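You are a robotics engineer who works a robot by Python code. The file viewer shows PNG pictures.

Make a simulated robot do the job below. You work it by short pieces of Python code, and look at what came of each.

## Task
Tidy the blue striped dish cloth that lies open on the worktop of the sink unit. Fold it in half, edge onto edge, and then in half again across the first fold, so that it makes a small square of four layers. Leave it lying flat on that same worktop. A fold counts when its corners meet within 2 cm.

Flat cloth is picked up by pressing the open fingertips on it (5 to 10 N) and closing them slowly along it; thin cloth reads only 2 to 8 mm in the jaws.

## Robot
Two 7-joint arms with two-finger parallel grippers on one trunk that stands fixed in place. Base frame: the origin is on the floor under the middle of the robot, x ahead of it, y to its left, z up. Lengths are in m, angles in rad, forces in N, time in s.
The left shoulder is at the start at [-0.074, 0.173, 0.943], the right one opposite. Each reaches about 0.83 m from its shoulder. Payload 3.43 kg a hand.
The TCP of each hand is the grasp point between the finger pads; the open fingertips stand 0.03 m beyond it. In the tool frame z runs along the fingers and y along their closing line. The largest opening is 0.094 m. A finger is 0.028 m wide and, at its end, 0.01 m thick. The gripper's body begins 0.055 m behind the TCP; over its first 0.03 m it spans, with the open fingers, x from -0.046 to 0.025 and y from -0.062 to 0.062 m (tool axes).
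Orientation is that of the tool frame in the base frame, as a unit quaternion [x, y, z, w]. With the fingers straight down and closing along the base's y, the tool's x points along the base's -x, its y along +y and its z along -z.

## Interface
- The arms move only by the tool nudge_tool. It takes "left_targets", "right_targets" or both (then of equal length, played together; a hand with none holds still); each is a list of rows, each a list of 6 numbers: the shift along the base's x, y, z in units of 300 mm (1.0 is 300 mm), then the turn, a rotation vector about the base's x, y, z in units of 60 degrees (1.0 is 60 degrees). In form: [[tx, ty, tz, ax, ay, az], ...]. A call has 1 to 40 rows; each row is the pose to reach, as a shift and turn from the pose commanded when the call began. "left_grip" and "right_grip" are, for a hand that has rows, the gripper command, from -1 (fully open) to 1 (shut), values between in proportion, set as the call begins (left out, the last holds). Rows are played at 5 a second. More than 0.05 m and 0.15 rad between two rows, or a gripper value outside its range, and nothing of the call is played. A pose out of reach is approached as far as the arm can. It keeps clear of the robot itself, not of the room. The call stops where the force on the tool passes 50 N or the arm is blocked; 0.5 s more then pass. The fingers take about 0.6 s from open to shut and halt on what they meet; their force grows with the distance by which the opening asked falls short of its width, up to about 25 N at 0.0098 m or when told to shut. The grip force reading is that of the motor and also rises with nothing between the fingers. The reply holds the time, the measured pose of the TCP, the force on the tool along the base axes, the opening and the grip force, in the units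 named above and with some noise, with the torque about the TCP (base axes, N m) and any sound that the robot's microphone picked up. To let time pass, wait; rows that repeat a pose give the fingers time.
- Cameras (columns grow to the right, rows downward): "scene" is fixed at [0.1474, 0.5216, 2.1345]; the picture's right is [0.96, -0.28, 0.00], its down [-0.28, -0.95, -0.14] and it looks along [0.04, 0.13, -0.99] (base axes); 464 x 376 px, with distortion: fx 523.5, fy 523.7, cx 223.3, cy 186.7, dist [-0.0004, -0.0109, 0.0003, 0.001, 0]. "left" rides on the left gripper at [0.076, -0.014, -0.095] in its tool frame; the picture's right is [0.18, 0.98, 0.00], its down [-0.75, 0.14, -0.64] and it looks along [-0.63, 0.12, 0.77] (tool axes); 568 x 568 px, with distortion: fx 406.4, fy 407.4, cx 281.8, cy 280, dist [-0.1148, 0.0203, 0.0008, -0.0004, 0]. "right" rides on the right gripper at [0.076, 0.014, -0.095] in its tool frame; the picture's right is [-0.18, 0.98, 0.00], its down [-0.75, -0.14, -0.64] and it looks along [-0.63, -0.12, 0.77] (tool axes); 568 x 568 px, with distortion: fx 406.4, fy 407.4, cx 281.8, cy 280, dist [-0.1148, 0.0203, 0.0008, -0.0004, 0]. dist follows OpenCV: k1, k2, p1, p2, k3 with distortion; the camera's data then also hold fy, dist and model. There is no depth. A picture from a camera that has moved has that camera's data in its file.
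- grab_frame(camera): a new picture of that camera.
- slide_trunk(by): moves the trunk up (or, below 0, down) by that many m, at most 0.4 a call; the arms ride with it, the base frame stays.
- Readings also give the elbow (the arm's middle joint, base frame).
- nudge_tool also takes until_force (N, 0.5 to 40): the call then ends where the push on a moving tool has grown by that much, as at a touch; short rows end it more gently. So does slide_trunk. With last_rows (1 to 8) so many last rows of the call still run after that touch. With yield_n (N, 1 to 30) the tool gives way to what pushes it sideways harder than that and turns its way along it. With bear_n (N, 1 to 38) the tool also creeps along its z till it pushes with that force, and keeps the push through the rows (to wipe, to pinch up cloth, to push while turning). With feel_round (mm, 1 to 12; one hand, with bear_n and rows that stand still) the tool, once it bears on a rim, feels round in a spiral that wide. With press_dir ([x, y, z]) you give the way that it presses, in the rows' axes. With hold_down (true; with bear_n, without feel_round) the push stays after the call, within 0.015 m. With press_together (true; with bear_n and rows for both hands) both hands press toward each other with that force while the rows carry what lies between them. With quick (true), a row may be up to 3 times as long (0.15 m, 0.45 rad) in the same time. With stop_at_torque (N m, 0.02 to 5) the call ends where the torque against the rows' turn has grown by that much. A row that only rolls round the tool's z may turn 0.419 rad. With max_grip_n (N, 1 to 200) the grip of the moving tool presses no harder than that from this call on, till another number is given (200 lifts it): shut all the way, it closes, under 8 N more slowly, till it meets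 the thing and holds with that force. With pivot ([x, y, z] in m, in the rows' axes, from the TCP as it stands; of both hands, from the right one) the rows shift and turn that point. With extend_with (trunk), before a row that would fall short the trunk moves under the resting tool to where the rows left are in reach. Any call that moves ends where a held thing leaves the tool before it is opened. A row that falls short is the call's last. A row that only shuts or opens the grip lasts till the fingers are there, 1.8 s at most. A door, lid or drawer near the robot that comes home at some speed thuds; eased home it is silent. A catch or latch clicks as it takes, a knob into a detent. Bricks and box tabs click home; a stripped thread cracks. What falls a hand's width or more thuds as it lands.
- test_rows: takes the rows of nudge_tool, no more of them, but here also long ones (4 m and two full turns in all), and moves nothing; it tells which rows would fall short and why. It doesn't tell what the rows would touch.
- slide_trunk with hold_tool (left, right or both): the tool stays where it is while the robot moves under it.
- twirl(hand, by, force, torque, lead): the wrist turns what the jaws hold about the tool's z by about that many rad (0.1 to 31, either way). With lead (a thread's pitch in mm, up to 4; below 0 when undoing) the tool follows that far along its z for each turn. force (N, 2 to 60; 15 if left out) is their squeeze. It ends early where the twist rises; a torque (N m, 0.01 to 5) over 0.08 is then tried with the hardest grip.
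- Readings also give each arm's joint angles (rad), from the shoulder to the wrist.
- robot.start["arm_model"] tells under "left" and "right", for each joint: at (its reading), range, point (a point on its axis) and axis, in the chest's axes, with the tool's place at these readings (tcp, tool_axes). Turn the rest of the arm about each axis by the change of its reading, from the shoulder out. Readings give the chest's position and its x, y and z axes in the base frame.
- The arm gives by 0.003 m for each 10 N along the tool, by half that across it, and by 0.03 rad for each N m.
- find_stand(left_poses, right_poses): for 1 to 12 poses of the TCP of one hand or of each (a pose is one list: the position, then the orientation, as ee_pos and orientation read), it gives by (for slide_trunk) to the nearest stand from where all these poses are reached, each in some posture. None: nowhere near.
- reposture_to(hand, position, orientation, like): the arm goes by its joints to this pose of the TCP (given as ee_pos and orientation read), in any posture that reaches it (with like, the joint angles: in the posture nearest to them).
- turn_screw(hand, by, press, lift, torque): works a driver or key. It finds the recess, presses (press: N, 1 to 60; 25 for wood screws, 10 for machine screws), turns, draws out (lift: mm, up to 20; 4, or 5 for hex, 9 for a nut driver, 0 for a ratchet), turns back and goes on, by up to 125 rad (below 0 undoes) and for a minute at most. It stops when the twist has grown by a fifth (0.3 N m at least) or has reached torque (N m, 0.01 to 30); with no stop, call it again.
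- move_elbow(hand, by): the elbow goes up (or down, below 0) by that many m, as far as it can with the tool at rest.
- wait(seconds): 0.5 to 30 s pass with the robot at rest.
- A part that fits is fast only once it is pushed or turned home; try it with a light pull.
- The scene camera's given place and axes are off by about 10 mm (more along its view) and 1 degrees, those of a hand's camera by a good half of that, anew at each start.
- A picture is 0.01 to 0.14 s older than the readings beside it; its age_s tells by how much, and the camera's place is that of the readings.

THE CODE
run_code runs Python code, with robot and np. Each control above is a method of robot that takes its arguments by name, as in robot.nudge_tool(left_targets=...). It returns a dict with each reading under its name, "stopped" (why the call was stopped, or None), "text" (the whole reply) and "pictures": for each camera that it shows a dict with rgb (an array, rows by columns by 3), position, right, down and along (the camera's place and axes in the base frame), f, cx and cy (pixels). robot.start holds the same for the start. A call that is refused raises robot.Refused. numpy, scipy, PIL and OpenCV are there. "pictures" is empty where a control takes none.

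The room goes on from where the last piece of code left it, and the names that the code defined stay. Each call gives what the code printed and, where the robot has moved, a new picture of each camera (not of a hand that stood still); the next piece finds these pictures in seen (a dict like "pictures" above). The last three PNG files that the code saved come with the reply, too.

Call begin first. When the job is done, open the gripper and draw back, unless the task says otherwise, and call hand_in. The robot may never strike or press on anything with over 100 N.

Request:
begin()

```text
The code runs in /workdir/runs/start0.
time: 0.0
left_ee_pos: [0.2231, 0.2876, 1.1977]
left_orientation: [0.0, 1.0, 0.0, 0.0]
left_force: [-0.3, 1.0, 1.5]
left_moment: [-0.02, 0.03, -0.01]
left_opening: 0.0938
left_grasp_force: 0.1
left_joint angles: [0.396, -0.176, 0.506, 1.154, -0.302, 1.979, -0.066]
left_elbow: [-0.0368, 0.2593, 1.2564]
right_ee_pos: [0.2967, 0.0091, 1.1197]
right_orientation: [0.0, 1.0, 0.0, 0.0]
right_force: [0.0, 0.3, 0.5]
right_moment: [0.07, 0.04, 0.01]
right_opening: 0.0944
right_grasp_force: 0.0
right_joint angles: [-0.841, 0.358, -0.023, 1.124, -0.368, 1.78, 0.731]
right_elbow: [0.0768, -0.169, 1.2294]
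trunk travel left (down, up): [-0.221, 0.114]
chest position: [-0.1033, -0.0008, 0.9493]
chest axes: [[0.9844, 0.0004, -0.1758], [-0.0004, 1.0, 0.0], [0.1758, 0.0001, 0.9844]]
at 0 s; pictures: scene, right, left
```

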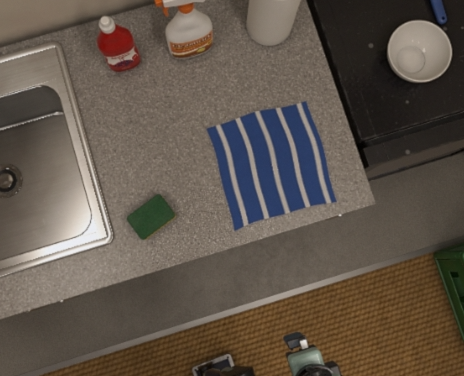

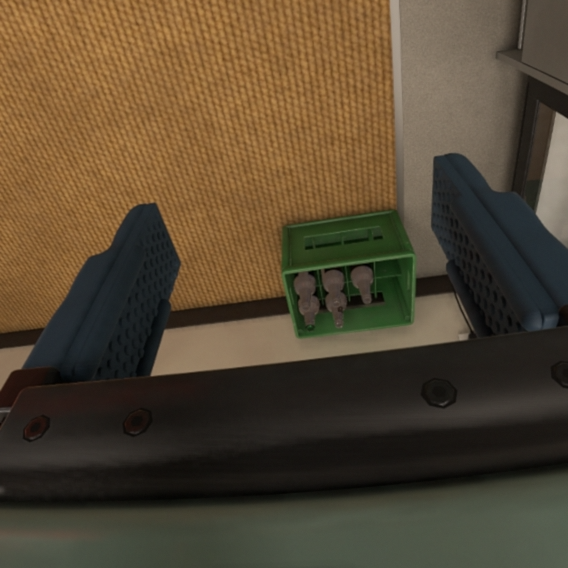

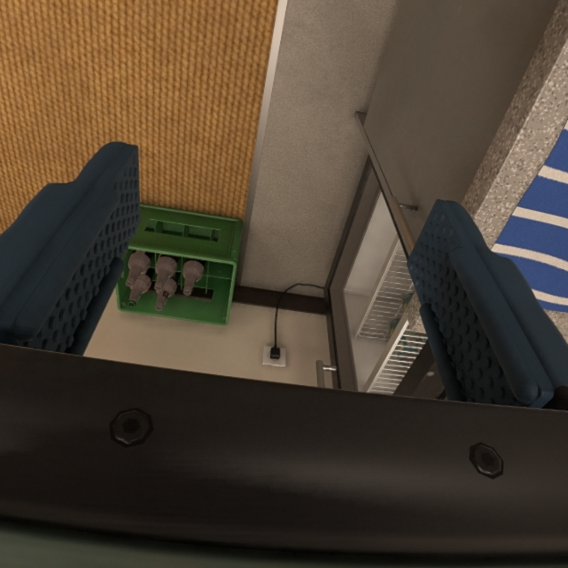

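```python
import numpy as np, cv2
from PIL import Image
s=robot.start
for k,v in s.items():
    if k not in('pictures',): print(k, v if k!='text' else '')
for c,p in s['pictures'].items():
    print(c,{k:(v if k!='rgb' else v.shape) for k,v in p.items()})
im=s['pictures']['scene']['rgb']
Image.fromarray(im).resize((464*3,376*3),Image.LANCZOS).save('scene0.png')
```

```text
stopped None
text 
time 0.0
left_ee_pos [0.2231, 0.2876, 1.1977]
left_orientation [0.0, 1.0, 0.0, 0.0]
left_force [-0.3, 1.0, 1.5]
left_moment [-0.02, 0.03, -0.01]
left_opening 0.0938
left_grasp_force 0.1
left_joint angles [0.396, -0.176, 0.506, 1.154, -0.302, 1.979, -0.066]
left_elbow [-0.0368, 0.2593, 1.2564]
right_ee_pos [0.2967, 0.0091, 1.1197]
right_orientation [0.0, 1.0, 0.0, 0.0]
right_force [0.0, 0.3, 0.5]
right_moment [0.07, 0.04, 0.01]
right_opening 0.0944
right_grasp_force 0.0
right_joint angles [-0.841, 0.358, -0.023, 1.124, -0.368, 1.78, 0.731]
right_elbow [0.0768, -0.169, 1.2294]
trunk travel left (down, up) [-0.221, 0.114]
chest position [-0.1033, -0.0008, 0.9493]
chest axes [[0.9844, 0.0004, -0.1758], [-0.0004, 1.0, 0.0], [0.1758, 0.0001, 0.9844]]
arm_model {'left': {'at': [0.39671, -0.17698, 0.50597, 1.15436, -0.30264, 1.97868, -0.06597], 'range': [[-2.25147, 2.25147], [-1.46608, 2.05949], [-2.56563, 2.56563], [0.03491, 2.56563], [-2.86234, 2.86234], [-2.00713, 2.00713], [-3.00197, 3.00197]], 'point': [[0.03, 0.1192, -0.1485], [0.03, 0.1734, 0.0], [0.0143, 0.1999, 0.0917], [0.0125, 0.2597, 0.3122], [0.0723, 0.2752, 0.3928], [0.2407, 0.2875, 0.5045], [0.253, 0.2875, 0.4356]], 'axis': [[0.0, 0.3429, 0.9394], [-0.3863, 0.8664, -0.3163], [0.1625, -0.2736, -0.948], [0.102, 0.9603, -0.2597], [-0.8319, -0.0608, -0.5516], [-0.0652, 0.9978, -0.0116], [-0.1759, 0.0, 0.9844]], 'slides': [False,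 False, False, False, False, False, False], 'tcp': [0.2767, 0.2875, 0.3027], 'tool_axes': [[-0.9844, -0.0003, -0.1759], [-0.0003, 1.0, 0.0], [0.1759, 0.0, -0.9844]]}, 'right': {'at': [-0.84038, 0.35762, -0.02321, 1.12469, -0.36757, 1.77989, 0.73147], 'range': [[-2.25147, 2.25147], [-1.46608, 2.05949], [-2.56563, 2.56563], [0.03491, 2.56563], [-2.86234, 2.86234], [-2.00713, 2.00713], [-3.00197, 3.00197]], 'point': [[0.03, -0.1192, -0.1485], [0.03, -0.1734, 0.0], [0.0526, -0.1808, 0.0938], [0.1281, -0.171, 0.3092], [0.1905, -0.1229, 0.3733], [0.3281, 0.0093, 0.4406], [0.3404, 0.0094, 0.3717]], 'axis': [[0.0, 0.3429, -0.9394], [-0.7449, 0.6267, 0.2288], [0.2335, -0.0763, 0.9694], [-0.7303, 0.6445, 0.2266], [0.68, 0.6535, 0.3326], [-0.6577, 0.7441, -0.1174], [0.1761, 0.0002, -0.9844]], 'slides': [False, False, False, False, False, False, False], 'tcp': [0.3642, 0.0094, 0.2388], 'tool_axes': [[-0.9844, -0.0001, -0.1761], [-0.0001, 1.0, 0.0002], [0.1761, 0.0002, -0.9844]]}}
scene {'position': array([0.1474, 0.5216, 2.1345]), 'right': array([ 0.9592, -0.2828,  0.    ]), 'down': array([-0.2803, -0.9504, -0.135 ]), 'along': array([ 0.0382,  0.1295, -0.9908]), 'f': 523.5, 'cx': 223.3, 'cy': 186.7, 'fy': 523.7, 'dist': array([-0.0004, -0.0109,  0.0003,  0.001 ,  0.    ]), 'model': 'radial', 'age_s': 0.04, 'rgb': (376, 464, 3)}
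right {'position': array([0.2214, 0.024 , 1.2151]), 'right': array([0.1832, 0.9831, 0.001 ]), 'down': array([ 0.753 , -0.1409,  0.6428]), 'along': array([ 0.632, -0.117, -0.766]), 'f': 406.4, 'cx': 281.8, 'cy': 280.0, 'fy': 407.4, 'dist': array([-0.1148,  0.0203,  0.0008, -0.0004,  0.    ]), 'model': 'radial', 'age_s': 0.022, 'rgb': (568, 568, 3)}
left {'position': array([0.1465, 0.2732, 1.2929]), 'right': array([-0.1848,  0.9828, -0.0011]), 'down': array([0.7535, 0.1424, 0.6418]), 'along': array([ 0.6309,  0.1177, -0.7668]), 'f': 406.4, 'cx': 281.8, 'cy': 280.0, 'fy': 407.4, 'dist': array([-0.1148,  0.0203,  0.0008, -0.0004,  0.    ]), 'model': 'radial', 'age_s': 0.028, 'rgb': (568, 568, 3)}
at 0 s; pictures: scene0.png
```

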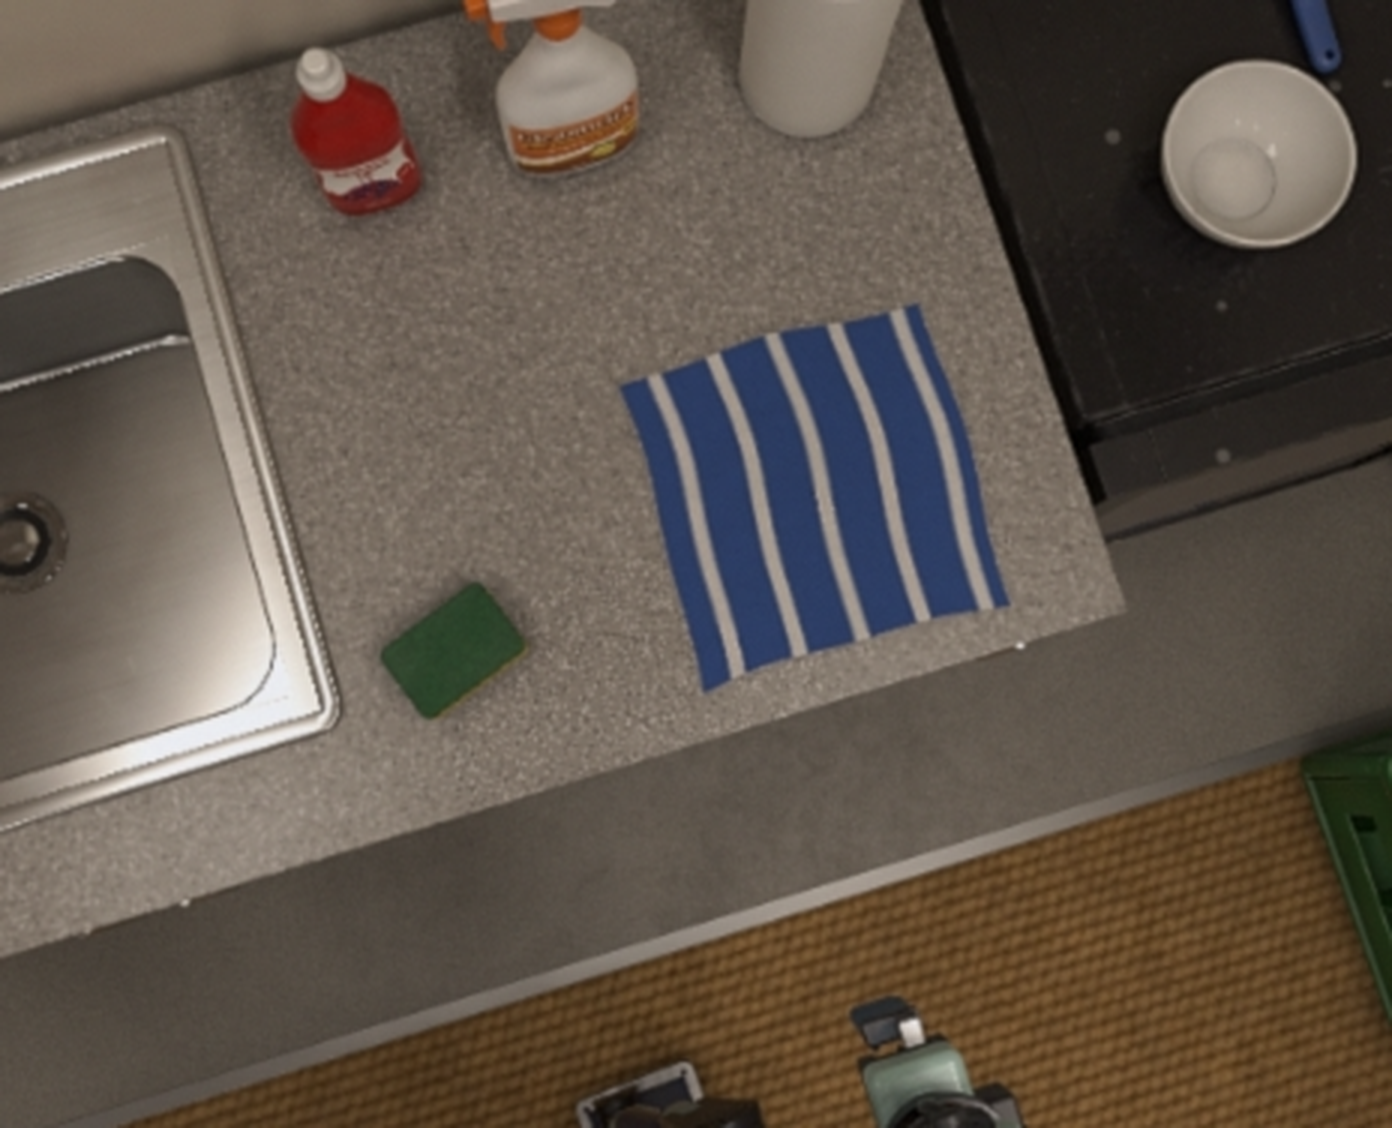

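```python
from scipy.spatial.transform import Rotation as R
def ray(p,uv):
    uv=np.array(uv,float).reshape(-1,1,2)
    K=np.array([[p['f'],0,p['cx']],[0,p['fy'],p['cy']],[0,0,1]])
    n=cv2.undistortPointsIter(uv,K,np.array(p['dist'],float),None,None,(cv2.TERM_CRITERIA_COUNT|cv2.TERM_CRITERIA_EPS,100,1e-9)).reshape(-1,2)
    d=n[:,:1]*np.array(p['right'])+n[:,1:]*np.array(p['down'])+np.array(p['along'])
    return d
def onz(p,uv,z):
    d=ray(p,uv); o=np.array(p['position'])
    t=(z-o[2])/d[:,2]
    return o+d*t[:,None]
def proj(p,X):
    X=np.array(X,float).reshape(-1,3)-np.array(p['position'])
    Xc=np.stack([X@p['right'],X@p['down'],X@p['along']],1)
    K=np.array([[p['f'],0,p['cx']],[0,p['fy'],p['cy']],[0,0,1]])
    uv,_=cv2.projectPoints(Xc,np.zeros(3),np.zeros(3),K,np.array(p['dist'],float))
    return uv.reshape(-1,2)
S0=s['pictures']['scene']
c3=np.array([[622,386],[919,304],[1009,604],[705,692]]);c=(c3+0.5)/3-0.5
np.set_printoptions(precision=4,suppress=True)
for z in (0.85,0.9,0.95):
    P=onz(S0,c,z);print(z,P,np.linalg.norm(P-np.roll(P,1,0),axis=1))
print(onz(S0,np.array([[1125,609],[0,960],[910,0],[455,650],[810,100],[570,150],[370,180]])/3,0.9))
```

```text
0.85 [[0.1995 0.8431 0.85  ]
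 [0.4597 0.8403 0.85  ]
 [0.4534 0.5768 0.85  ]
 [0.1931 0.5782 0.85  ]] [0.265  0.2602 0.2636 0.2603]
0.9 [[0.1975 0.8306 0.9   ]
 [0.4475 0.8279 0.9   ]
 [0.4415 0.5746 0.9   ]
 [0.1913 0.576  0.9   ]] [0.2547 0.2501 0.2533 0.2502]
0.95 [[0.1954 0.8181 0.95  ]
 [0.4354 0.8155 0.95  ]
 [0.4296 0.5725 0.95  ]
 [0.1896 0.5738 0.95  ]] [0.2443 0.24   0.2431 0.24  ]
[[ 0.5286  0.544   0.9   ]
 [-0.3863  0.5315  0.9   ]
 [ 0.5202  1.0785  0.9   ]
 [ 0.0125  0.6623  0.9   ]
 [ 0.4145  1.0182  0.9   ]
 [ 0.2124  1.0328  0.9   ]
 [ 0.0478  1.0546  0.9   ]]
at 0 s; pictures: none, as the robot has not moved
```

```python
R0=R.from_quat([0,1,0,0])
def ori(yaw=0,tilt=0,tdir=0):
    # yaw about z (deg), then tilt so that fingers point toward the direction tdir (deg)
    a=np.radians(tdir); d=np.array([np.cos(a),np.sin(a),0])
    ax=np.cross([0,0,-1],d)
    return R.from_rotvec(ax*np.radians(tilt))*R.from_euler('z',yaw,degrees=True)*R0
import time
pts={'NL':(0.205,0.59),'NR':(0.43,0.59),'FL':(0.21,0.815),'FR':(0.435,0.815),'Fm':(0.32,0.815),'Rm':(0.43,0.70),'Lm':(0.21,0.70),'Nm':(0.32,0.59)}
t=time.time()
r=robot.find_stand(left_poses=[[0.205,0.59,0.93]+list(ori(0).as_quat())]);print(r)
for n,p in pts.items():
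    out=[]
    for tilt in (0,20,35,50):
        q=ori(50,tilt,50).as_quat()
        r=robot.find_stand(left_poses=[[p[0],p[1],0.93]+list(q)])
        out.append(r.get('by'))
    print(n,out)
print(time.time()-t)
```

```text
{'stopped': None, 'text': 'by: 0.1', 'by': 0.1, 'pictures': {}}
NL [0.1, 0.0, 0.0, 0.0]
NR [None, 0.1, 0.1, 0.1]
FL [None, None, 0.1, 0.1]
FR [None, None, None, None]
Fm [None, None, None, 0.1]
Rm [None, None, 0.1, 0.1]
Lm [0.1, 0.1, 0.1, 0.0]
Nm [0.1, 0.1, 0.0, 0.0]
4.026676177978516
at 0 s; pictures: scene
```

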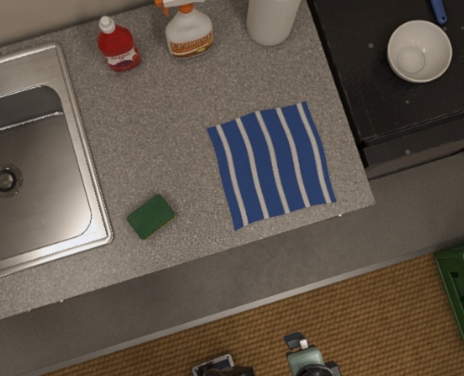

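```python
def show(r,h='left'):
    print('t',r.get('time'),'stop',r.get('stopped'),'pos',r[h+'_ee_pos'],'q',r[h+'_orientation'],'F',r[h+'_force'],'M',r[h+'_moment'],'open',r[h+'_opening'],'gf',r[h+'_grasp_force'])
r=robot.slide_trunk(by=0.11)
print(r['text'])
last=r
```

```text
time: 2.0
left_ee_pos: [0.2201, 0.288, 1.3075]
left_orientation: [-0.001, 1.0, 0.0, 0.001]
left_force: [-1.2, -0.3, -0.3]
left_moment: [0.01, -0.02, -0.01]
left_opening: 0.0938
left_grasp_force: 0.1
left_joint angles: [0.201, -0.23, 0.312, 1.326, -0.311, 1.969, -0.038]
left_elbow: [-0.0374, 0.2672, 1.3697]
right_ee_pos: [0.2936, 0.009, 1.2292]
right_orientation: [-0.001, 1.0, 0.0, 0.002]
right_force: [-0.9, -0.6, 0.3]
right_moment: [-0.01, 0.0, 0.03]
right_opening: 0.0944
right_grasp_force: 0.1
right_joint angles: [-0.77, 0.288, 0.065, 1.344, -0.318, 1.71, 0.805]
right_elbow: [0.0878, -0.1909, 1.3606]
trunk travel left (down, up): [-0.331, 0.004]
chest position: [-0.0584, 0.0003, 1.0576]
chest axes: [[0.9969, 0.0, -0.0786], [0.0, 1.0, -0.0001], [0.0786, 0.0001, 0.9969]]
at 2 s; pictures: scene, right, left
```

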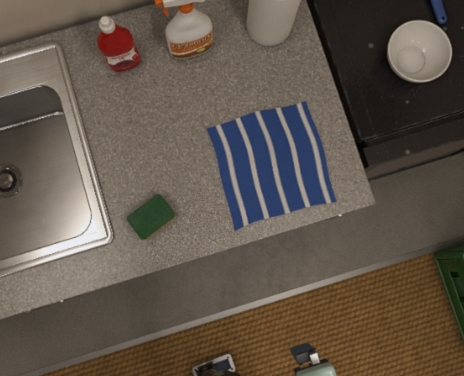

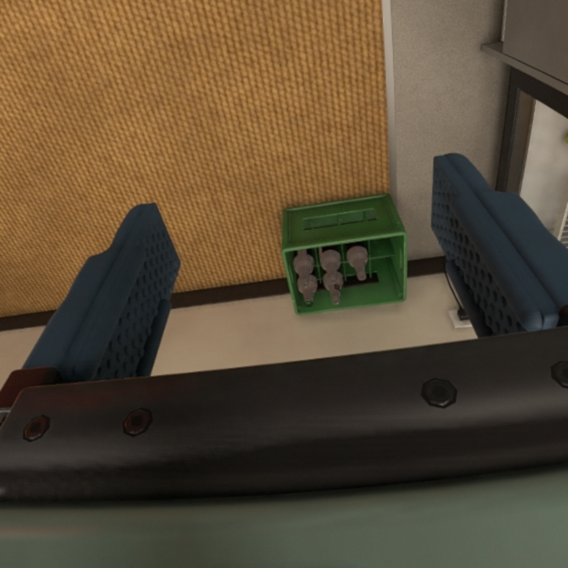

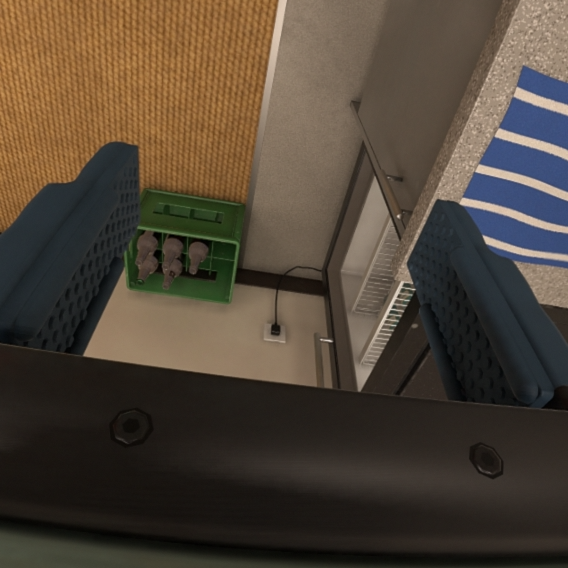

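```python
from scipy.optimize import least_squares
AM=s['arm_model']
def fk(h,q,chest=None,full=False):
    m=AM[h]; Rm=np.eye(3); t=np.zeros(3); pts=[]
    for i in range(7):
        p=np.array(m['point'][i]); a=np.array(m['axis'][i]); a=a/np.linalg.norm(a)
        pts.append(Rm@p+t)
        Ri=R.from_rotvec(a*(q[i]-m['at'][i])).as_matrix()
        t=Rm@(p-Ri@p)+t; Rm=Rm@Ri
    tcp=Rm@np.array(m['tcp'])+t; A=Rm@np.array(m['tool_axes']).T
    cp,ca=chest or CH
    tcp=cp+ca@tcp; A=ca@A
    if full: return tcp,A,[cp+ca@p for p in pts]
    return tcp,A
CH=(np.array(last['chest position']),np.array(last['chest axes']).T)
for h in('left','right'):
    p,A,pp=fk(h,last[h+'_joint angles'],full=True);print(p,last[h+'_ee_pos'],R.from_matrix(A).as_quat());print(np.array(pp))
def ik(h,pos,rot,q0=None,n=4):
    lo,hi=np.array(AM[h]['range']).T; best=None
    Rt=rot.as_matrix()
    def f(q):
        p,A=fk(h,q); return np.r_[p-pos,0.3*R.from_matrix(A@Rt.T).as_rotvec()]
    rng=np.random.default_rng(0)
    for i in range(n):
        x0=np.array(q0 if (q0 is not None and i==0) else rng.uniform(lo*0.6,hi*0.6))
        x0=np.clip(x0,lo+0.031,hi-0.031)
        r=least_squares(f,x0,bounds=(lo+0.03,hi-0.03),max_nfev=60)
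        e=np.linalg.norm(r.fun)
        if best is None or e<best[0]: best=(e,r.x)
        if e<1e-4:break
    return best
for n,p in pts.items():
    out=[]
    for tilt in (0,10,20,30,40,50):
        td=np.degrees(np.arctan2(p[1]-0.17,p[0]+0.03))
        e,q=ik('left',np.array([p[0],p[1],0.93]),ori(td,tilt,td),last['left_joint angles'],n=2)
        out.append(round(e,3))
    print(n,out)
```

```text
[0.219  0.2878 1.3082] [0.2201, 0.288, 1.3075] [-0.0012  1.     -0.      0.0015]
[[-0.0402  0.1195  0.9072]
 [-0.0285  0.1737  1.0552]
 [-0.043   0.2019  1.1466]
 [-0.0417  0.2664  1.3658]
 [ 0.0322  0.2803  1.434 ]
 [ 0.2184  0.2879  1.5132]
 [ 0.2186  0.2879  1.4432]]
[0.2937 0.0097 1.2297] [0.2936, 0.009, 1.2292] [-0.0008  1.      0.0001  0.003 ]
[[-0.0402 -0.1189  0.9072]
 [-0.0285 -0.1731  1.0553]
 [-0.0015 -0.187   1.1471]
 [ 0.0842 -0.192   1.3588]
 [ 0.154  -0.135   1.4058]
 [ 0.2925  0.0096  1.4347]
 [ 0.2929  0.0097  1.3648]]
NL [np.float64(0.0), np.float64(0.0), np.float64(0.0), np.float64(0.0), np.float64(0.0), np.float64(0.0)]
NR [np.float64(0.0), np.float64(0.0), np.float64(0.0), np.float64(0.0), np.float64(0.0), np.float64(0.0)]
FL [np.float64(0.054), np.float64(0.024), np.float64(0.0), np.float64(0.0), np.float64(0.0), np.float64(0.0)]
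FR [np.float64(0.142), np.float64(0.113), np.float64(0.084), np.float64(0.057), np.float64(0.032), np.float64(0.009)]
Fm [np.float64(0.091), np.float64(0.062), np.float64(0.033), np.float64(0.005), np.float64(0.0), np.float64(0.0)]
Rm [np.float64(0.065), np.float64(0.035), np.float64(0.006), np.float64(0.0), np.float64(0.0), np.float64(0.0)]
Lm [np.float64(0.0), np.float64(0.0), np.float64(0.0), np.float64(0.0), np.float64(0.0), np.float64(0.0)]
Nm [np.float64(0.0), np.float64(0.0), np.float64(0.0), np.float64(0.0), np.float64(0.0), np.float64(0.0)]
at 2 s; pictures: none, as the robot has not moved
```

```python
cmd={}
def sync(r,h='left'):
    cmd[h]=(np.array(r[h+'_ee_pos']),R.from_quat(r[h+'_orientation']))
sync(last);sync(last,'right')
def mkrows(way,h='left',step=0.03,astep=0.1,hold=0):
    p0,r0=cmd[h]; rows=[]; pp,rp=p0,r0
    for (p,r) in way:
        p=np.array(p,float); r=r if r is not None else rp
        dv=(r*rp.inv()).as_rotvec()
        n=max(1,int(np.ceil(max(np.linalg.norm(p-pp)/step,np.linalg.norm(dv)/astep)-1e-9)))
        for i in range(1,n+1):
            pi=pp+(p-pp)*i/n; ri=R.from_rotvec(dv*i/n)*rp
            rows.append(list((pi-p0)/0.3)+list((ri*r0.inv()).as_rotvec()/np.radians(60)))
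        pp,rp=p,r
    rows+= [rows[-1]]*hold
    return [[float(x) for x in r] for r in rows],(pp,rp)
def go(way,h='left',step=0.03,astep=0.1,hold=0,grip=None,quiet=False,**kw):
    global last
    rows,end=mkrows(way,h,step,astep,hold)
    assert len(rows)<=40,len(rows)
    a={h+'_targets':rows}
    if grip is not None:a[h+'_grip']=grip
    r=robot.nudge_tool(**a,**kw); last=r
    err=np.linalg.norm(np.array(r[h+'_ee_pos'])-end[0])
    if r['stopped'] or err>0.006 or 'bear_n' in kw or 'until_force' in kw: sync(r,h)
    else: cmd[h]=end
    if not quiet: show(r,h); 
    if r['stopped'] or err>0.006: print('err',err,[l for l in r['text'].split('\n') if not l.startswith(('left_','right_','chest','trunk t','time'))])
    return r
def test(way,h='left',step=0.05,astep=0.15):
    rows,end=mkrows(way,h,step,astep)
    r=robot.test_rows(**{h+'_targets':rows}); print(r['text']); return r
W=[([0.22,0.55,1.15],ori(55))]
test(W)
r=go(W,hold=2)
print(r['text'])
L1=r['pictures']['left']
```

```text
every row is in reach
t 5.0 stop None pos [0.2235, 0.5504, 1.151] q [-0.459, 0.888, 0.0, 0.001] F [-0.6, 0.5, -0.6] M [0.01, -0.02, 0.01] open 0.0938 gf 0.1
time: 5.0
left_ee_pos: [0.2235, 0.5504, 1.151]
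left_orientation: [-0.459, 0.888, 0.0, 0.001]
left_force: [-0.6, 0.5, -0.6]
left_mean force: [0.05, 0.71, 0.18]
left_moment: [0.01, -0.02, 0.01]
left_opening: 0.0938
left_grasp_force: 0.1
left_joint angles: [0.579, 0.051, -0.265, 1.271, -0.157, 1.503, 0.084]
left_elbow: [0.0325, 0.3166, 1.3392]
right_ee_pos: [0.2977, 0.0089, 1.2295]
right_orientation: [-0.001, 1.0, 0.0, 0.001]
right_force: [0.4, 0.8, 0.4]
right_mean force: [0.22, -0.45, 0.0]
right_moment: [0.0, 0.0, 0.01]
right_opening: 0.0944
right_grasp_force: 0.0
right_joint angles: [-0.77, 0.288, 0.065, 1.342, -0.318, 1.71, 0.805]
right_elbow: [0.0857, -0.1906, 1.3597]
left joints allow a turn about the tool's z of: [2.967, -2.793]
trunk travel left (down, up): [-0.331, 0.004]
chest position: [-0.0553, 0.0006, 1.0576]
chest axes: [[0.9968, 0.0, -0.0798], [0.0, 1.0, 0.0001], [0.0798, -0.0001, 0.9968]]
Traceback (most recent call last):
  File "code6", line 38, in <module>
    L1=r['pictures']['left']
       ~~~~~~~~~~~~~^^^^^^^^
KeyError: 'left'
at 5 s; pictures: scene, left
```

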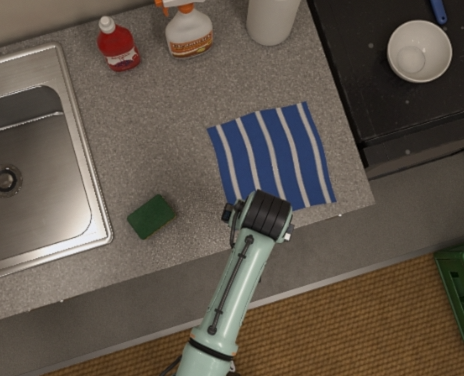

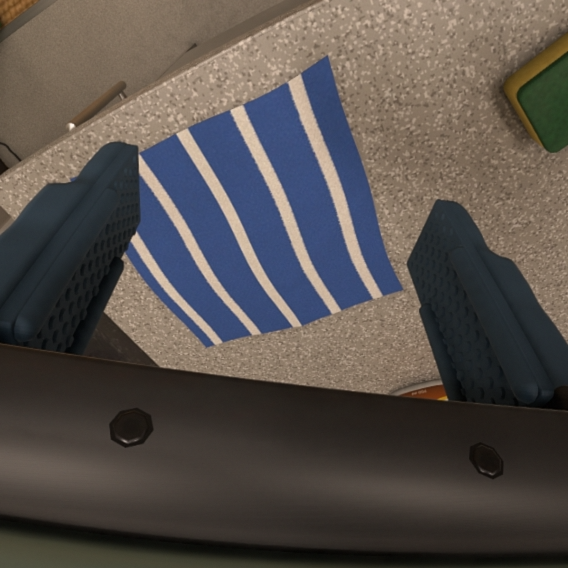

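```python
L1=seen['left']
def tri(obs):
    A=np.zeros((3,3));b=np.zeros(3);rs=[]
    for p,uv in obs:
        d=ray(p,uv)[0];d/=np.linalg.norm(d);M=np.eye(3)-np.outer(d,d);A+=M;b+=M@np.array(p['position']);rs.append((M,np.array(p['position'])))
    X=np.linalg.solve(A,b)
    return X,[round(float(np.linalg.norm(M@(X-o))),4) for M,o in rs]
print('NL',tri([(L1,(328,56)),(S0,c[3])]))
print('FL',tri([(L1,(402,290)),(S0,c[0])]))
print('FR',tri([(L1,(207,347)),(S0,c[1])]))
r=go([([0.36,0.58,1.13],ori(75))],hold=2)
```

```text
NL (array([0.1889, 0.5791, 0.7785]), [0.0071, 0.0071])
FL (array([0.1958, 0.8356, 0.8793]), [0.0025, 0.0025])
FR (array([0.4578, 0.8291, 0.8801]), [0.0066, 0.0066])
t 7.1 stop None pos [0.3612, 0.5796, 1.1315] q [-0.606, 0.795, -0.002, 0.0] F [0.9, -0.4, -0.1] M [0.0, 0.0, 0.01] open 0.0938 gf 0.1
at 7 s; pictures: scene, left
```

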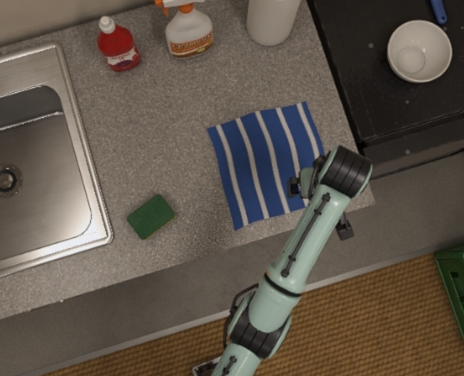

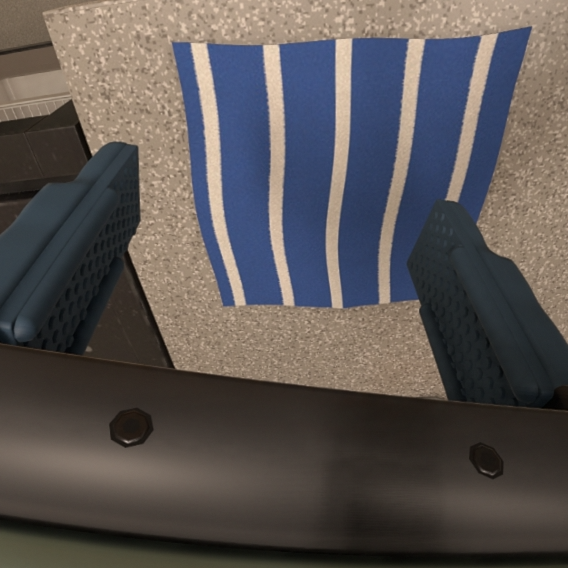

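```python
L2=seen['left']
print('NL',tri([(L1,(328,56)),(L2,(531,27))]))
print('FR',tri([(L1,(207,347)),(L2,(222,305))]))
print('s1',tri([(L1,(295,78)),(L2,(488,35))]))
print('s2',tri([(L1,(237,108)),(L2,(416,40))]))
print('s3',tri([(L1,(183,132)),(L2,(344,39))]))
print('f3',tri([(L1,(296,326)),(L2,(337,308))]))
print('NR',tri([(S0,c[2]),(L2,(173,42))]))
for z in(0.86,0.88,0.9):
    print(z,onz(L2,[(531,27),(173,42),(222,305),(44,11)],z),onz(L1,[(328,56),(402,290),(207,347)],z),onz(S0,c,z))
```

```text
NL (array([0.1849, 0.5472, 0.9146]), [0.0011, 0.0011])
FR (array([0.4465, 0.8033, 0.9022]), [0.001, 0.001])
s1 (array([0.2141, 0.5525, 0.9116]), [0.001, 0.001])
s2 (array([0.2659, 0.5542, 0.9118]), [0.0009, 0.0009])
s3 (array([0.3164, 0.5517, 0.9116]), [0.0015, 0.0015])
f3 (array([0.3219, 0.8045, 0.9144]), [0.0001, 0.0001])
NR (array([0.5327, 0.5904, 0.5249]), [0.0019, 0.0019])
0.86 [[0.1553 0.5538 0.86  ]
 [0.4491 0.5481 0.86  ]
 [0.4582 0.841  0.86  ]
 [0.5488 0.5113 0.86  ]] [[0.1837 0.5597 0.86  ]
 [0.1934 0.8541 0.86  ]
 [0.4783 0.8447 0.86  ]] [[0.1991 0.8406 0.86  ]
 [0.4573 0.8378 0.86  ]
 [0.451  0.5764 0.86  ]
 [0.1928 0.5778 0.86  ]]
0.88 [[0.1662 0.551  0.88  ]
 [0.444  0.5456 0.88  ]
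 [0.4526 0.8225 0.88  ]
 [0.5382 0.5108 0.88  ]] [[0.1841 0.5555 0.88  ]
 [0.1933 0.8347 0.88  ]
 [0.4635 0.8257 0.88  ]] [[0.1983 0.8356 0.88  ]
 [0.4524 0.8329 0.88  ]
 [0.4463 0.5755 0.88  ]
 [0.1921 0.5769 0.88  ]]
0.9 [[0.1772 0.5482 0.9   ]
 [0.4389 0.5431 0.9   ]
 [0.447  0.804  0.9   ]
 [0.5277 0.5103 0.9   ]] [[0.1845 0.5513 0.9   ]
 [0.1931 0.8153 0.9   ]
 [0.4486 0.8068 0.9   ]] [[0.1975 0.8306 0.9   ]
 [0.4475 0.8279 0.9   ]
 [0.4415 0.5746 0.9   ]
 [0.1913 0.576  0.9   ]]
at 7 s; pictures: none, as the robot has not moved
```

```python
CH=(np.array(last['chest position']),np.array(last['chest axes']).T)
ZT=0.912
def tcp_from_tip(tip,rot): return np.array(tip,float)-rot.apply([0,0,0.03])
for x in(0.1,0.2,0.25,0.3,0.35,0.42):
    out=[]
    y=0.555
    td=np.degrees(np.arctan2(y+0.173,x+0.03))
    for tilt in(20,30,40,50,60,70):
        rot=ori(td+180,tilt,td); p=tcp_from_tip([x,y,ZT+0.014*np.sin(np.radians(tilt))],rot)
        e,q=ik('right',p,rot,last['right_joint angles'],n=3)
        fs=robot.find_stand(right_poses=[list(p)+list(rot.as_quat())])['by']
        out.append((tilt,round(float(e),3),fs))
    print(x,out)
```

```text
0.1 [(20, 0.033, None), (30, 0.0, None), (40, 0.0, None), (50, 0.0, None), (60, 0.0, None), (70, 0.0, -0.3)]
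0.2 [(20, 0.052, None), (30, 0.02, None), (40, 0.0, None), (50, 0.0, None), (60, 0.0, None), (70, 0.0, 0.0)]
0.25 [(20, 0.065, None), (30, 0.034, None), (40, 0.004, None), (50, 0.0, None), (60, 0.0, None), (70, 0.0, 0.0)]
0.3 [(20, 0.081, None), (30, 0.05, None), (40, 0.02, None), (50, 0.0, None), (60, 0.0, None), (70, 0.0, 0.0)]
0.35 [(20, 0.1, None), (30, 0.068, None), (40, 0.039, None), (50, 0.013, None), (60, 0.0, None), (70, 0.001, None)]
0.42 [(20, 0.129, None), (30, 0.098, None), (40, 0.07, None), (50, 0.045, None), (60, 0.024, None), (70, 0.01, None)]
at 7 s; pictures: scene
```

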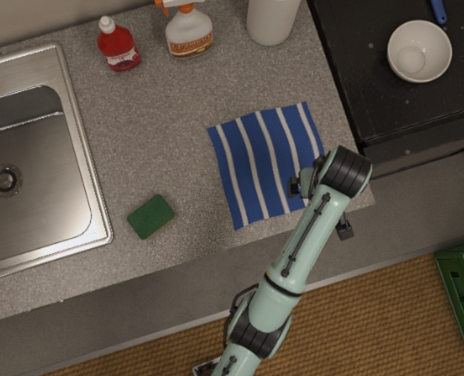

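```python
def grab(c='left'):
    r=robot.grab_frame(camera=c); return r['pictures'][c]
views=[]
robot.wait(seconds=0.5)
views.append(grab())
for p,o in [([0.30,0.60,1.06],ori(110)),([0.28,0.64,1.05],ori(20)),([0.20,0.66,1.08],ori(-20)),([0.28,0.66,1.12],ori(60,-15,60)),([0.22,0.62,1.05],ori(60,15,60)),([0.10,0.66,1.10],ori(10))]:
    rows,_=mkrows([(p,o)],step=0.05,astep=0.15)
    t=robot.test_rows(left_targets=rows)['text']
    if 'every row' not in t: print(t); continue
    r=go([(p,o)],hold=3)
    views.append(grab())
print(len(views))
Image.fromarray(np.vstack([np.hstack([v['rgb'] for v in (views+views)[i:i+3]]) for i in (1,4)])).save('v.png')
```

```text
t 9.7 stop None pos [0.302, 0.5993, 1.0613] q [0.819, -0.574, 0.002, 0.001] F [-0.5, -0.6, 1.5] M [0.01, -0.01, 0.01] open 0.0938 gf 0.0
t 13.6 stop None pos [0.2797, 0.6394, 1.0505] q [-0.174, 0.985, -0.001, 0.0] F [-0.2, -0.2, -0.3] M [-0.01, -0.03, -0.01] open 0.0938 gf 0.1
t 15.7 stop None pos [0.2025, 0.6595, 1.0813] q [0.176, 0.984, 0.0, 0.001] F [0.2, -1.1, -0.6] M [-0.03, 0.02, -0.01] open 0.0938 gf 0.1
left hand would fall short: row 5, 6, 7, 8, 9, 10 (row 5: joint 6 at its end (1 is at the shoulder); short by 0.005 m and 0.07 rad; no clear posture reaches the last pose from here; with extend_with the robot looks for a place from which the rows are in reach)
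t 19.5 stop None pos [0.2222, 0.6206, 1.0493] q [-0.496, 0.859, 0.064, 0.113] F [0.2, -1.4, 1.0] M [-0.01, -0.01, 0.02] open 0.0938 gf 0.0
t 22.1 stop None pos [0.1023, 0.6593, 1.099] q [-0.087, 0.996, -0.001, -0.002] F [0.2, -0.3, 0.2] M [-0.01, -0.02, 0.03] open 0.0938 gf 0.0
6
at 22 s; pictures: scene, left, v.png
```

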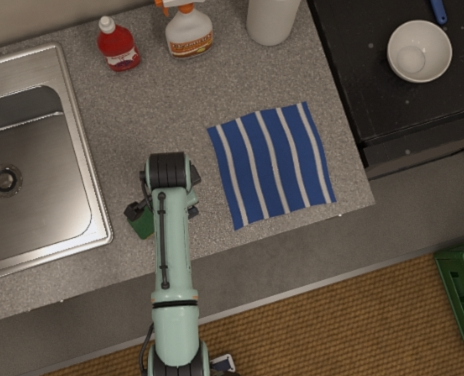

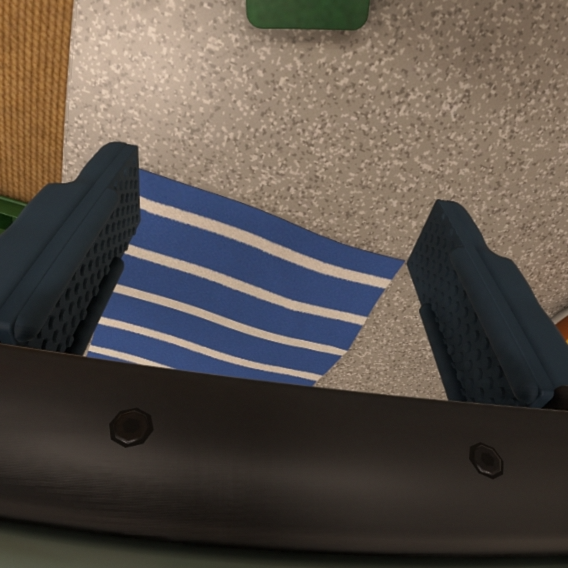

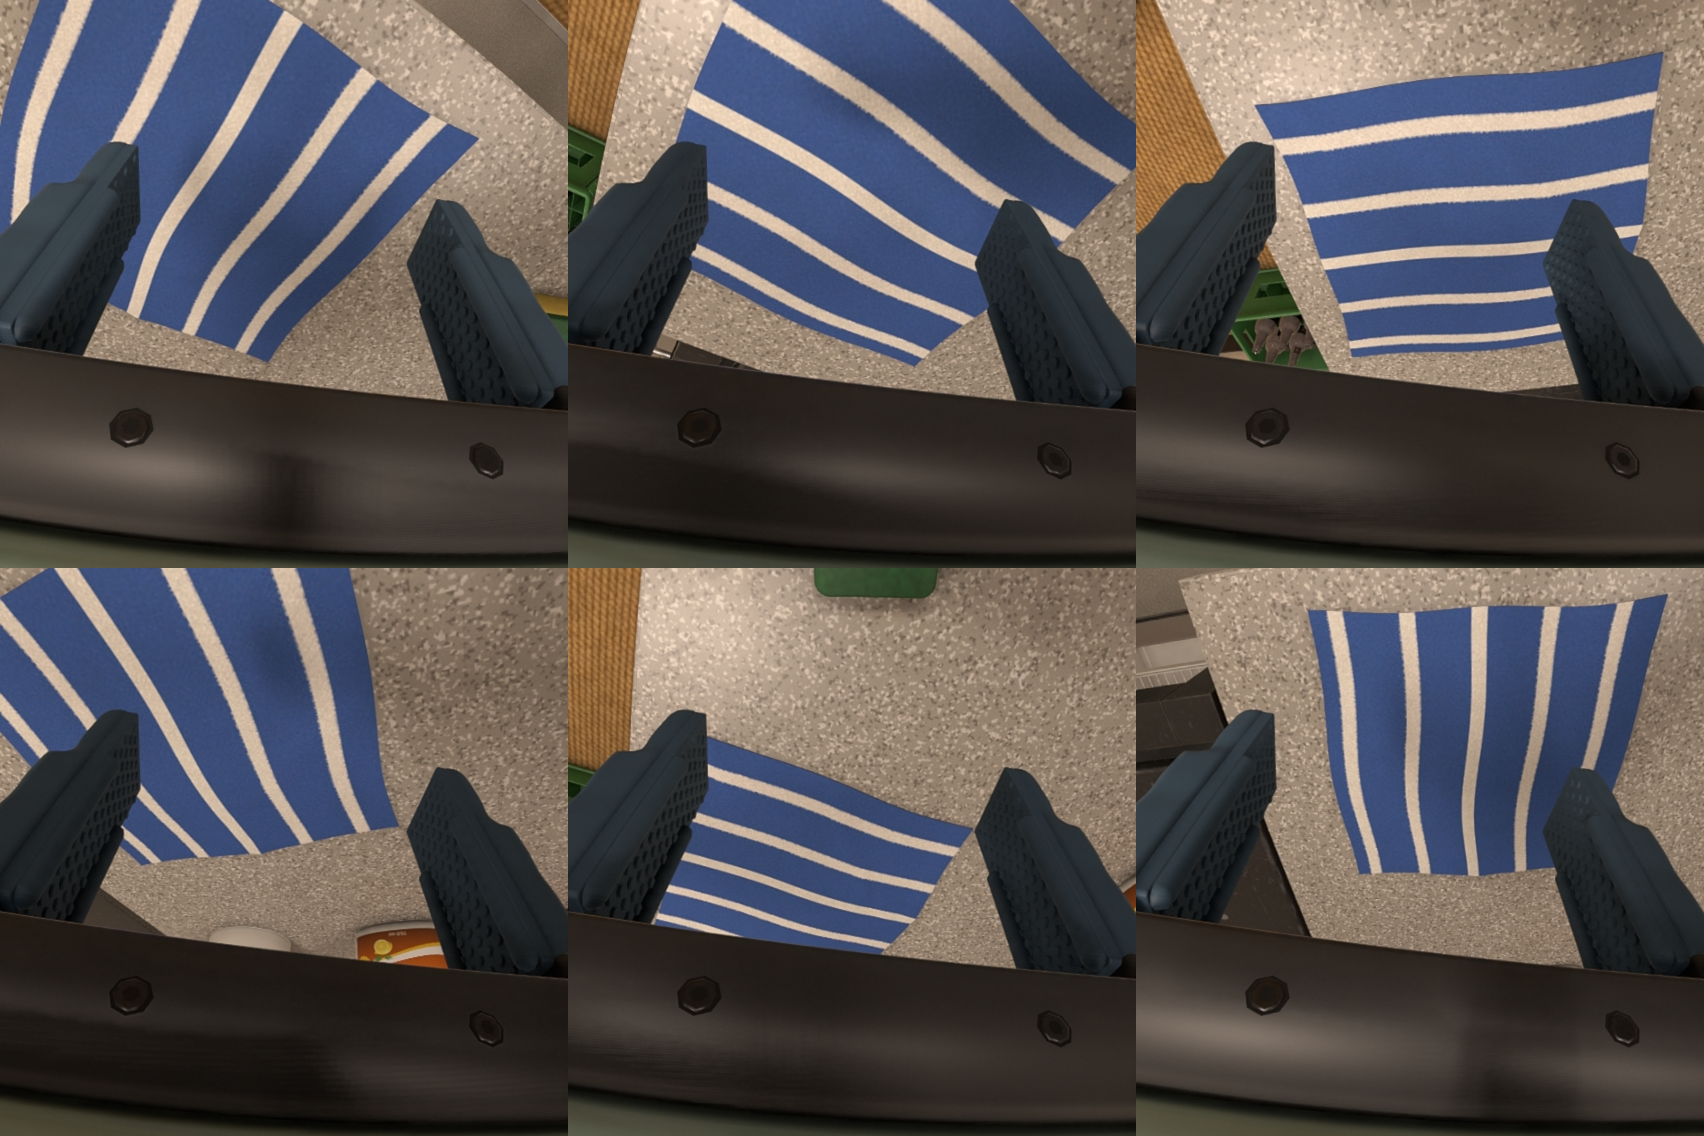

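```python
def rect(p,z,x0=0.05,x1=0.55,y0=0.48,y1=0.90,res=0.0005,mask=False):
    xs=np.arange(x0,x1,res); ys=np.arange(y1,y0,-res)
    X,Y=np.meshgrid(xs,ys); P=np.stack([X,Y,np.full_like(X,z)],-1).reshape(-1,3)-np.array(p['position'])
    a=P@p['along']; u=P@p['right']/a; v=P@p['down']/a
    k1,k2,p1,p2,k3=p['dist']; r2=u*u+v*v; f=1+k1*r2+k2*r2**2
    ud=u*f+2*p1*u*v+p2*(r2+2*u*u); vd=v*f+p1*(r2+2*v*v)+2*p2*u*v
    mx=(ud*p['f']+p['cx']); my=(vd*p['fy']+p['cy']); bad=(a<0.01)|(r2>1.6); mx[bad]=-10
    mx=mx.reshape(X.shape).astype(np.float32); my=my.reshape(X.shape).astype(np.float32)
    im=cv2.remap(np.ascontiguousarray(p['rgb']),mx,my,cv2.INTER_CUBIC)
    if mask: return im,mx,my
    return im
GM=np.full((568,568),255,np.uint8)
cv2.fillPoly(GM,[np.array([[0,225],[45,175],[105,135],[145,138],[146,230],[95,348],[440,392],[400,262],[435,192],[470,198],[520,255],[568,325],[568,568],[0,568]])],0)
allv=[L1]+views
sift=cv2.SIFT_create(contrastThreshold=0.02)
F=[]
for p in allv:
    im,mx,my=rect(p,0.91,x0=-0.05,y0=0.515,x1=0.515,res=0.0007,mask=True)
    m=cv2.remap(GM,mx,my,cv2.INTER_NEAREST); m=cv2.erode(m,np.ones((11,11),np.uint8))
    kp,de=sift.detectAndCompute(cv2.cvtColor(im,cv2.COLOR_RGB2GRAY),m)
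    xy=np.array([k.pt for k in kp]); 
    uv=np.stack([cv2.remap(a,xy[:,:1].astype(np.float32),xy[:,1:].astype(np.float32),cv2.INTER_LINEAR)[:,0] for a in(mx,my)],1)
    F.append((xy,de,uv))
M=[]
bf=cv2.BFMatcher()
for i in range(len(F)):
    for j in range(i+1,len(F)):
        ms=[a for a,b in bf.knnMatch(F[i][1],F[j][1],k=2) if a.distance<0.8*b.distance and np.linalg.norm(F[i][0][a.queryIdx]-F[j][0][a.trainIdx])<30]
        if len(ms)<8: continue
        a=np.array([m.queryIdx for m in ms]);b=np.array([m.trainIdx for m in ms])
        H,inl=cv2.estimateAffine2D(F[i][0][a],F[j][0][b],ransacReprojThreshold=2)
        inl=inl[:,0]>0
        if inl.sum()>=8:
            k=np.where(inl)[0][::max(1,inl.sum()//40)]
            M.append((i,j,F[i][2][a[k]],F[j][2][b[k]])); print(i,j,inl.sum(),end='; ')
def corr(p,x):
    A=np.stack([p['right'],p['down'],p['along']],1); A2=A@R.from_rotvec(x[:3]).as_matrix()
    q=dict(p); q['right'],q['down'],q['along']=A2.T; q['position']=np.array(p['position'])+A@x[3:6]; return q
def res(x):
    vs=[corr(p,x) for p in allv]
    r=[(onz(vs[i],a,x[6])-onz(vs[j],b,x[6]))[:,:2].ravel() for i,j,a,b in M]
    return np.r_[np.concatenate(r)/0.001,x[:3]/0.01*3,x[3:6]/0.005*3]
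x0=np.r_[np.zeros(6),0.91]
sol=least_squares(res,x0,loss='soft_l1');print();print(sol.x,np.std(res(x0)),np.std(sol.fun))
XL=sol.x[:6]
```

```text
0 1 962; 0 2 759; 0 3 343; 0 4 573; 0 5 735; 0 6 1217; 1 2 564; 1 3 470; 1 4 386; 1 5 665; 1 6 574; 2 3 96; 2 4 311; 2 5 459; 2 6 665; 3 4 381; 3 5 211; 3 6 98; 4 5 326; 4 6 500; 5 6 771; 
[-0.003  -0.0121 -0.0048  0.0016  0.0032  0.0115  0.9096] 5.8088189621103625 0.8733665111546642
at 22 s; pictures: none, as the robot has not moved
```

```python
ZT=0.910
C=lambda p: corr(p,XL)
print(onz(C(views[0]),[(531,27),(173,42),(222,305),(44,11)],ZT+.001))
print(onz(C(L1),[(328,56),(402,290),(207,347)],ZT+.001))
print(onz(C(views[3]),[(119,104),(527,52),(216,357)],ZT+.001))
print(onz(C(views[1]),[(479,138),(268,362)],ZT+.001))
Pw=np.vstack([onz(C(L1),[(402,290),(207,347)],ZT),onz(C(views[0]),[(173,42),(531,27),(44,11)],ZT)])
uvs=np.vstack([c,(np.array([[1125,609]])+0.5)/3-0.5])
def rs(x): return np.r_[(proj(corr(S0,x),Pw)-uvs).ravel()/0.5,x[:3]/0.017,x[3:]/0.012]
so=least_squares(rs,np.zeros(6));XS=so.x;print(XS,so.fun)
CS=lambda p: corr(p,XS)
def grid(im,x0,x1,y0,y1,res,st=0.05):
    im=np.ascontiguousarray(im)
    for x in np.arange(np.ceil(x0/st-1e-6)*st,x1,st):
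        u=int(round((x-x0)/res));cv2.line(im,(u,0),(u,12),(255,255,0),1);cv2.putText(im,'%.2f'%x,(u+2,24),0,0.4,(255,255,0),1)
        for y in np.arange(np.ceil(y0/st-1e-6)*st,y1,st):
            v=int(round((y1-y)/res));cv2.drawMarker(im,(u,v),(255,255,0),cv2.MARKER_CROSS,6,1)
    for y in np.arange(np.ceil(y0/st-1e-6)*st,y1,st):
        v=int(round((y1-y)/res));cv2.putText(im,'%.2f'%y,(2,v-2),0,0.4,(255,255,0),1)
    return im
def top(p,z=None,box=(0.05,0.55,0.48,0.88),res=0.0007):
    return grid(rect(p,z or ZT+0.002,*box,res=res),*box,res)
Image.fromarray(np.hstack([top(CS(S0),box=(-0.15,0.55,0.48,1.1),res=0.001),top(C(L1),box=(-0.15,0.55,0.48,1.1),res=0.001)])).save('t.png')
for x in(0.1,0.2,0.3,0.35):
    out=[]
    y=0.555
    td=np.degrees(np.arctan2(y+0.173,x+0.03))
    for tilt in(40,50,60,70):
      for yw in (0,180):
        rot=ori(td+yw,tilt,td); p=tcp_from_tip([x,y,ZT+0.014*np.sin(np.radians(tilt))],rot)
        fs=robot.find_stand(right_poses=[list(p)+list(rot.as_quat())])['by']
        out.append((tilt,yw,fs))
    print(x,out)
```

```text
[[0.191  0.5568 0.911 ]
 [0.4377 0.5513 0.911 ]
 [0.4468 0.7997 0.911 ]
 [0.5225 0.5198 0.911 ]]
[[0.1918 0.5564 0.911 ]
 [0.2011 0.8062 0.911 ]
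 [0.4452 0.8    0.911 ]]
[[0.1911 0.5571 0.911 ]
 [0.1995 0.8056 0.911 ]
 [0.4369 0.552  0.911 ]]
[[0.1919 0.5553 0.911 ]
 [0.1996 0.8054 0.911 ]]
[-0.0128  0.0049  0.0154  0.0009  0.0024  0.0032] [ 0.5448 -0.044  -0.7911 -0.0276  0.1411 -0.2383 -0.1967 -0.2811  0.3013
  0.6106 -0.7555  0.286   0.903   0.0741  0.2022  0.2658]
0.1 [(40, 0, 0.0), (40, 180, 0.0), (50, 0, 0.0), (50, 180, 0.0), (60, 0, 0.0), (60, 180, 0.0), (70, 0, 0.0), (70, 180, 0.0)]
0.2 [(40, 0, None), (40, 180, None), (50, 0, 0.0), (50, 180, 0.0), (60, 0, 0.0), (60, 180, 0.0), (70, 0, 0.0), (70, 180, 0.0)]
0.3 [(40, 0, None), (40, 180, None), (50, 0, None), (50, 180, None), (60, 0, None), (60, 180, None), (70, 0, 0.0), (70, 180, 0.0)]
0.35 [(40, 0, None), (40, 180, None), (50, 0, None), (50, 180, None), (60, 0, None), (60, 180, None), (70, 0, None), (70, 180, None)]
at 22 s; pictures: scene, t.png
```

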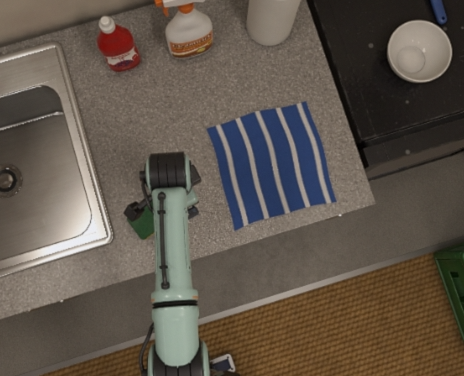

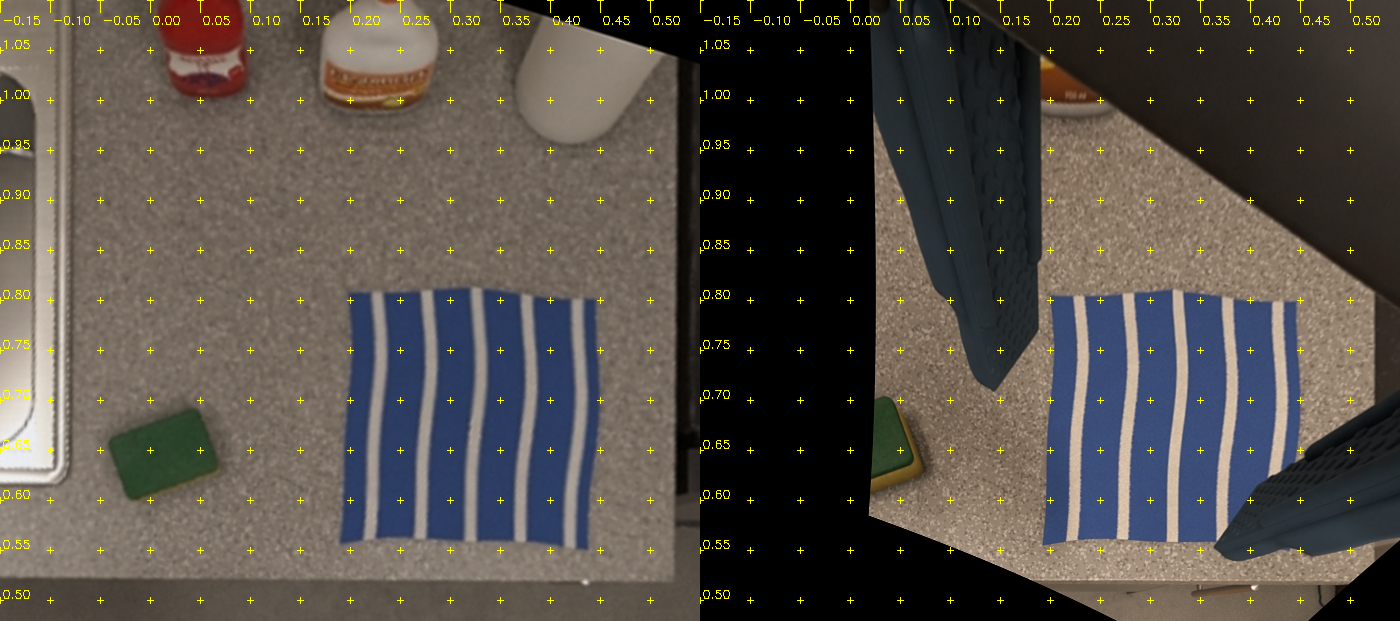

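```python
G=lambda w: float(np.clip(1-2*w/0.094,-1,1))
W=[([0.217,0.645,1.02],ori(90)),([0.217,0.645,0.96],ori(90))]
test(W)
r=go(W,grip=G(0.034),hold=3)
p=C(grab()); 
def tips(r,h='left'):
    P=np.array(r[h+'_ee_pos']);Rr=R.from_quat(r[h+'_orientation']);w=r[h+'_opening']/2
    return np.array([P+Rr.apply([a,b*w,0.03]) for b in(-1,1) for a in(-0.01,0.01)])
im=p['rgb'].copy()
for u in proj(p,tips(r)): cv2.drawMarker(im,tuple(int(round(a)) for a in u),(0,255,0),cv2.MARKER_CROSS,8,1)
T=tips(r);T[:,2]=ZT
for u in proj(p,T): cv2.drawMarker(im,tuple(int(round(a)) for a in u),(255,0,0),cv2.MARKER_CROSS,8,1)
Image.fromarray(im).resize((1136,1136),Image.LANCZOS).save('a.png')
```

```text
every row is in reach
t 26.0 stop None pos [0.218, 0.645, 0.9601] q [-0.706, 0.708, 0.002, 0.001] F [-0.3, -0.8, -0.5] M [0.0, -0.01, -0.02] open 0.0338 gf 0.1
at 26 s; pictures: scene, left, a.png
```

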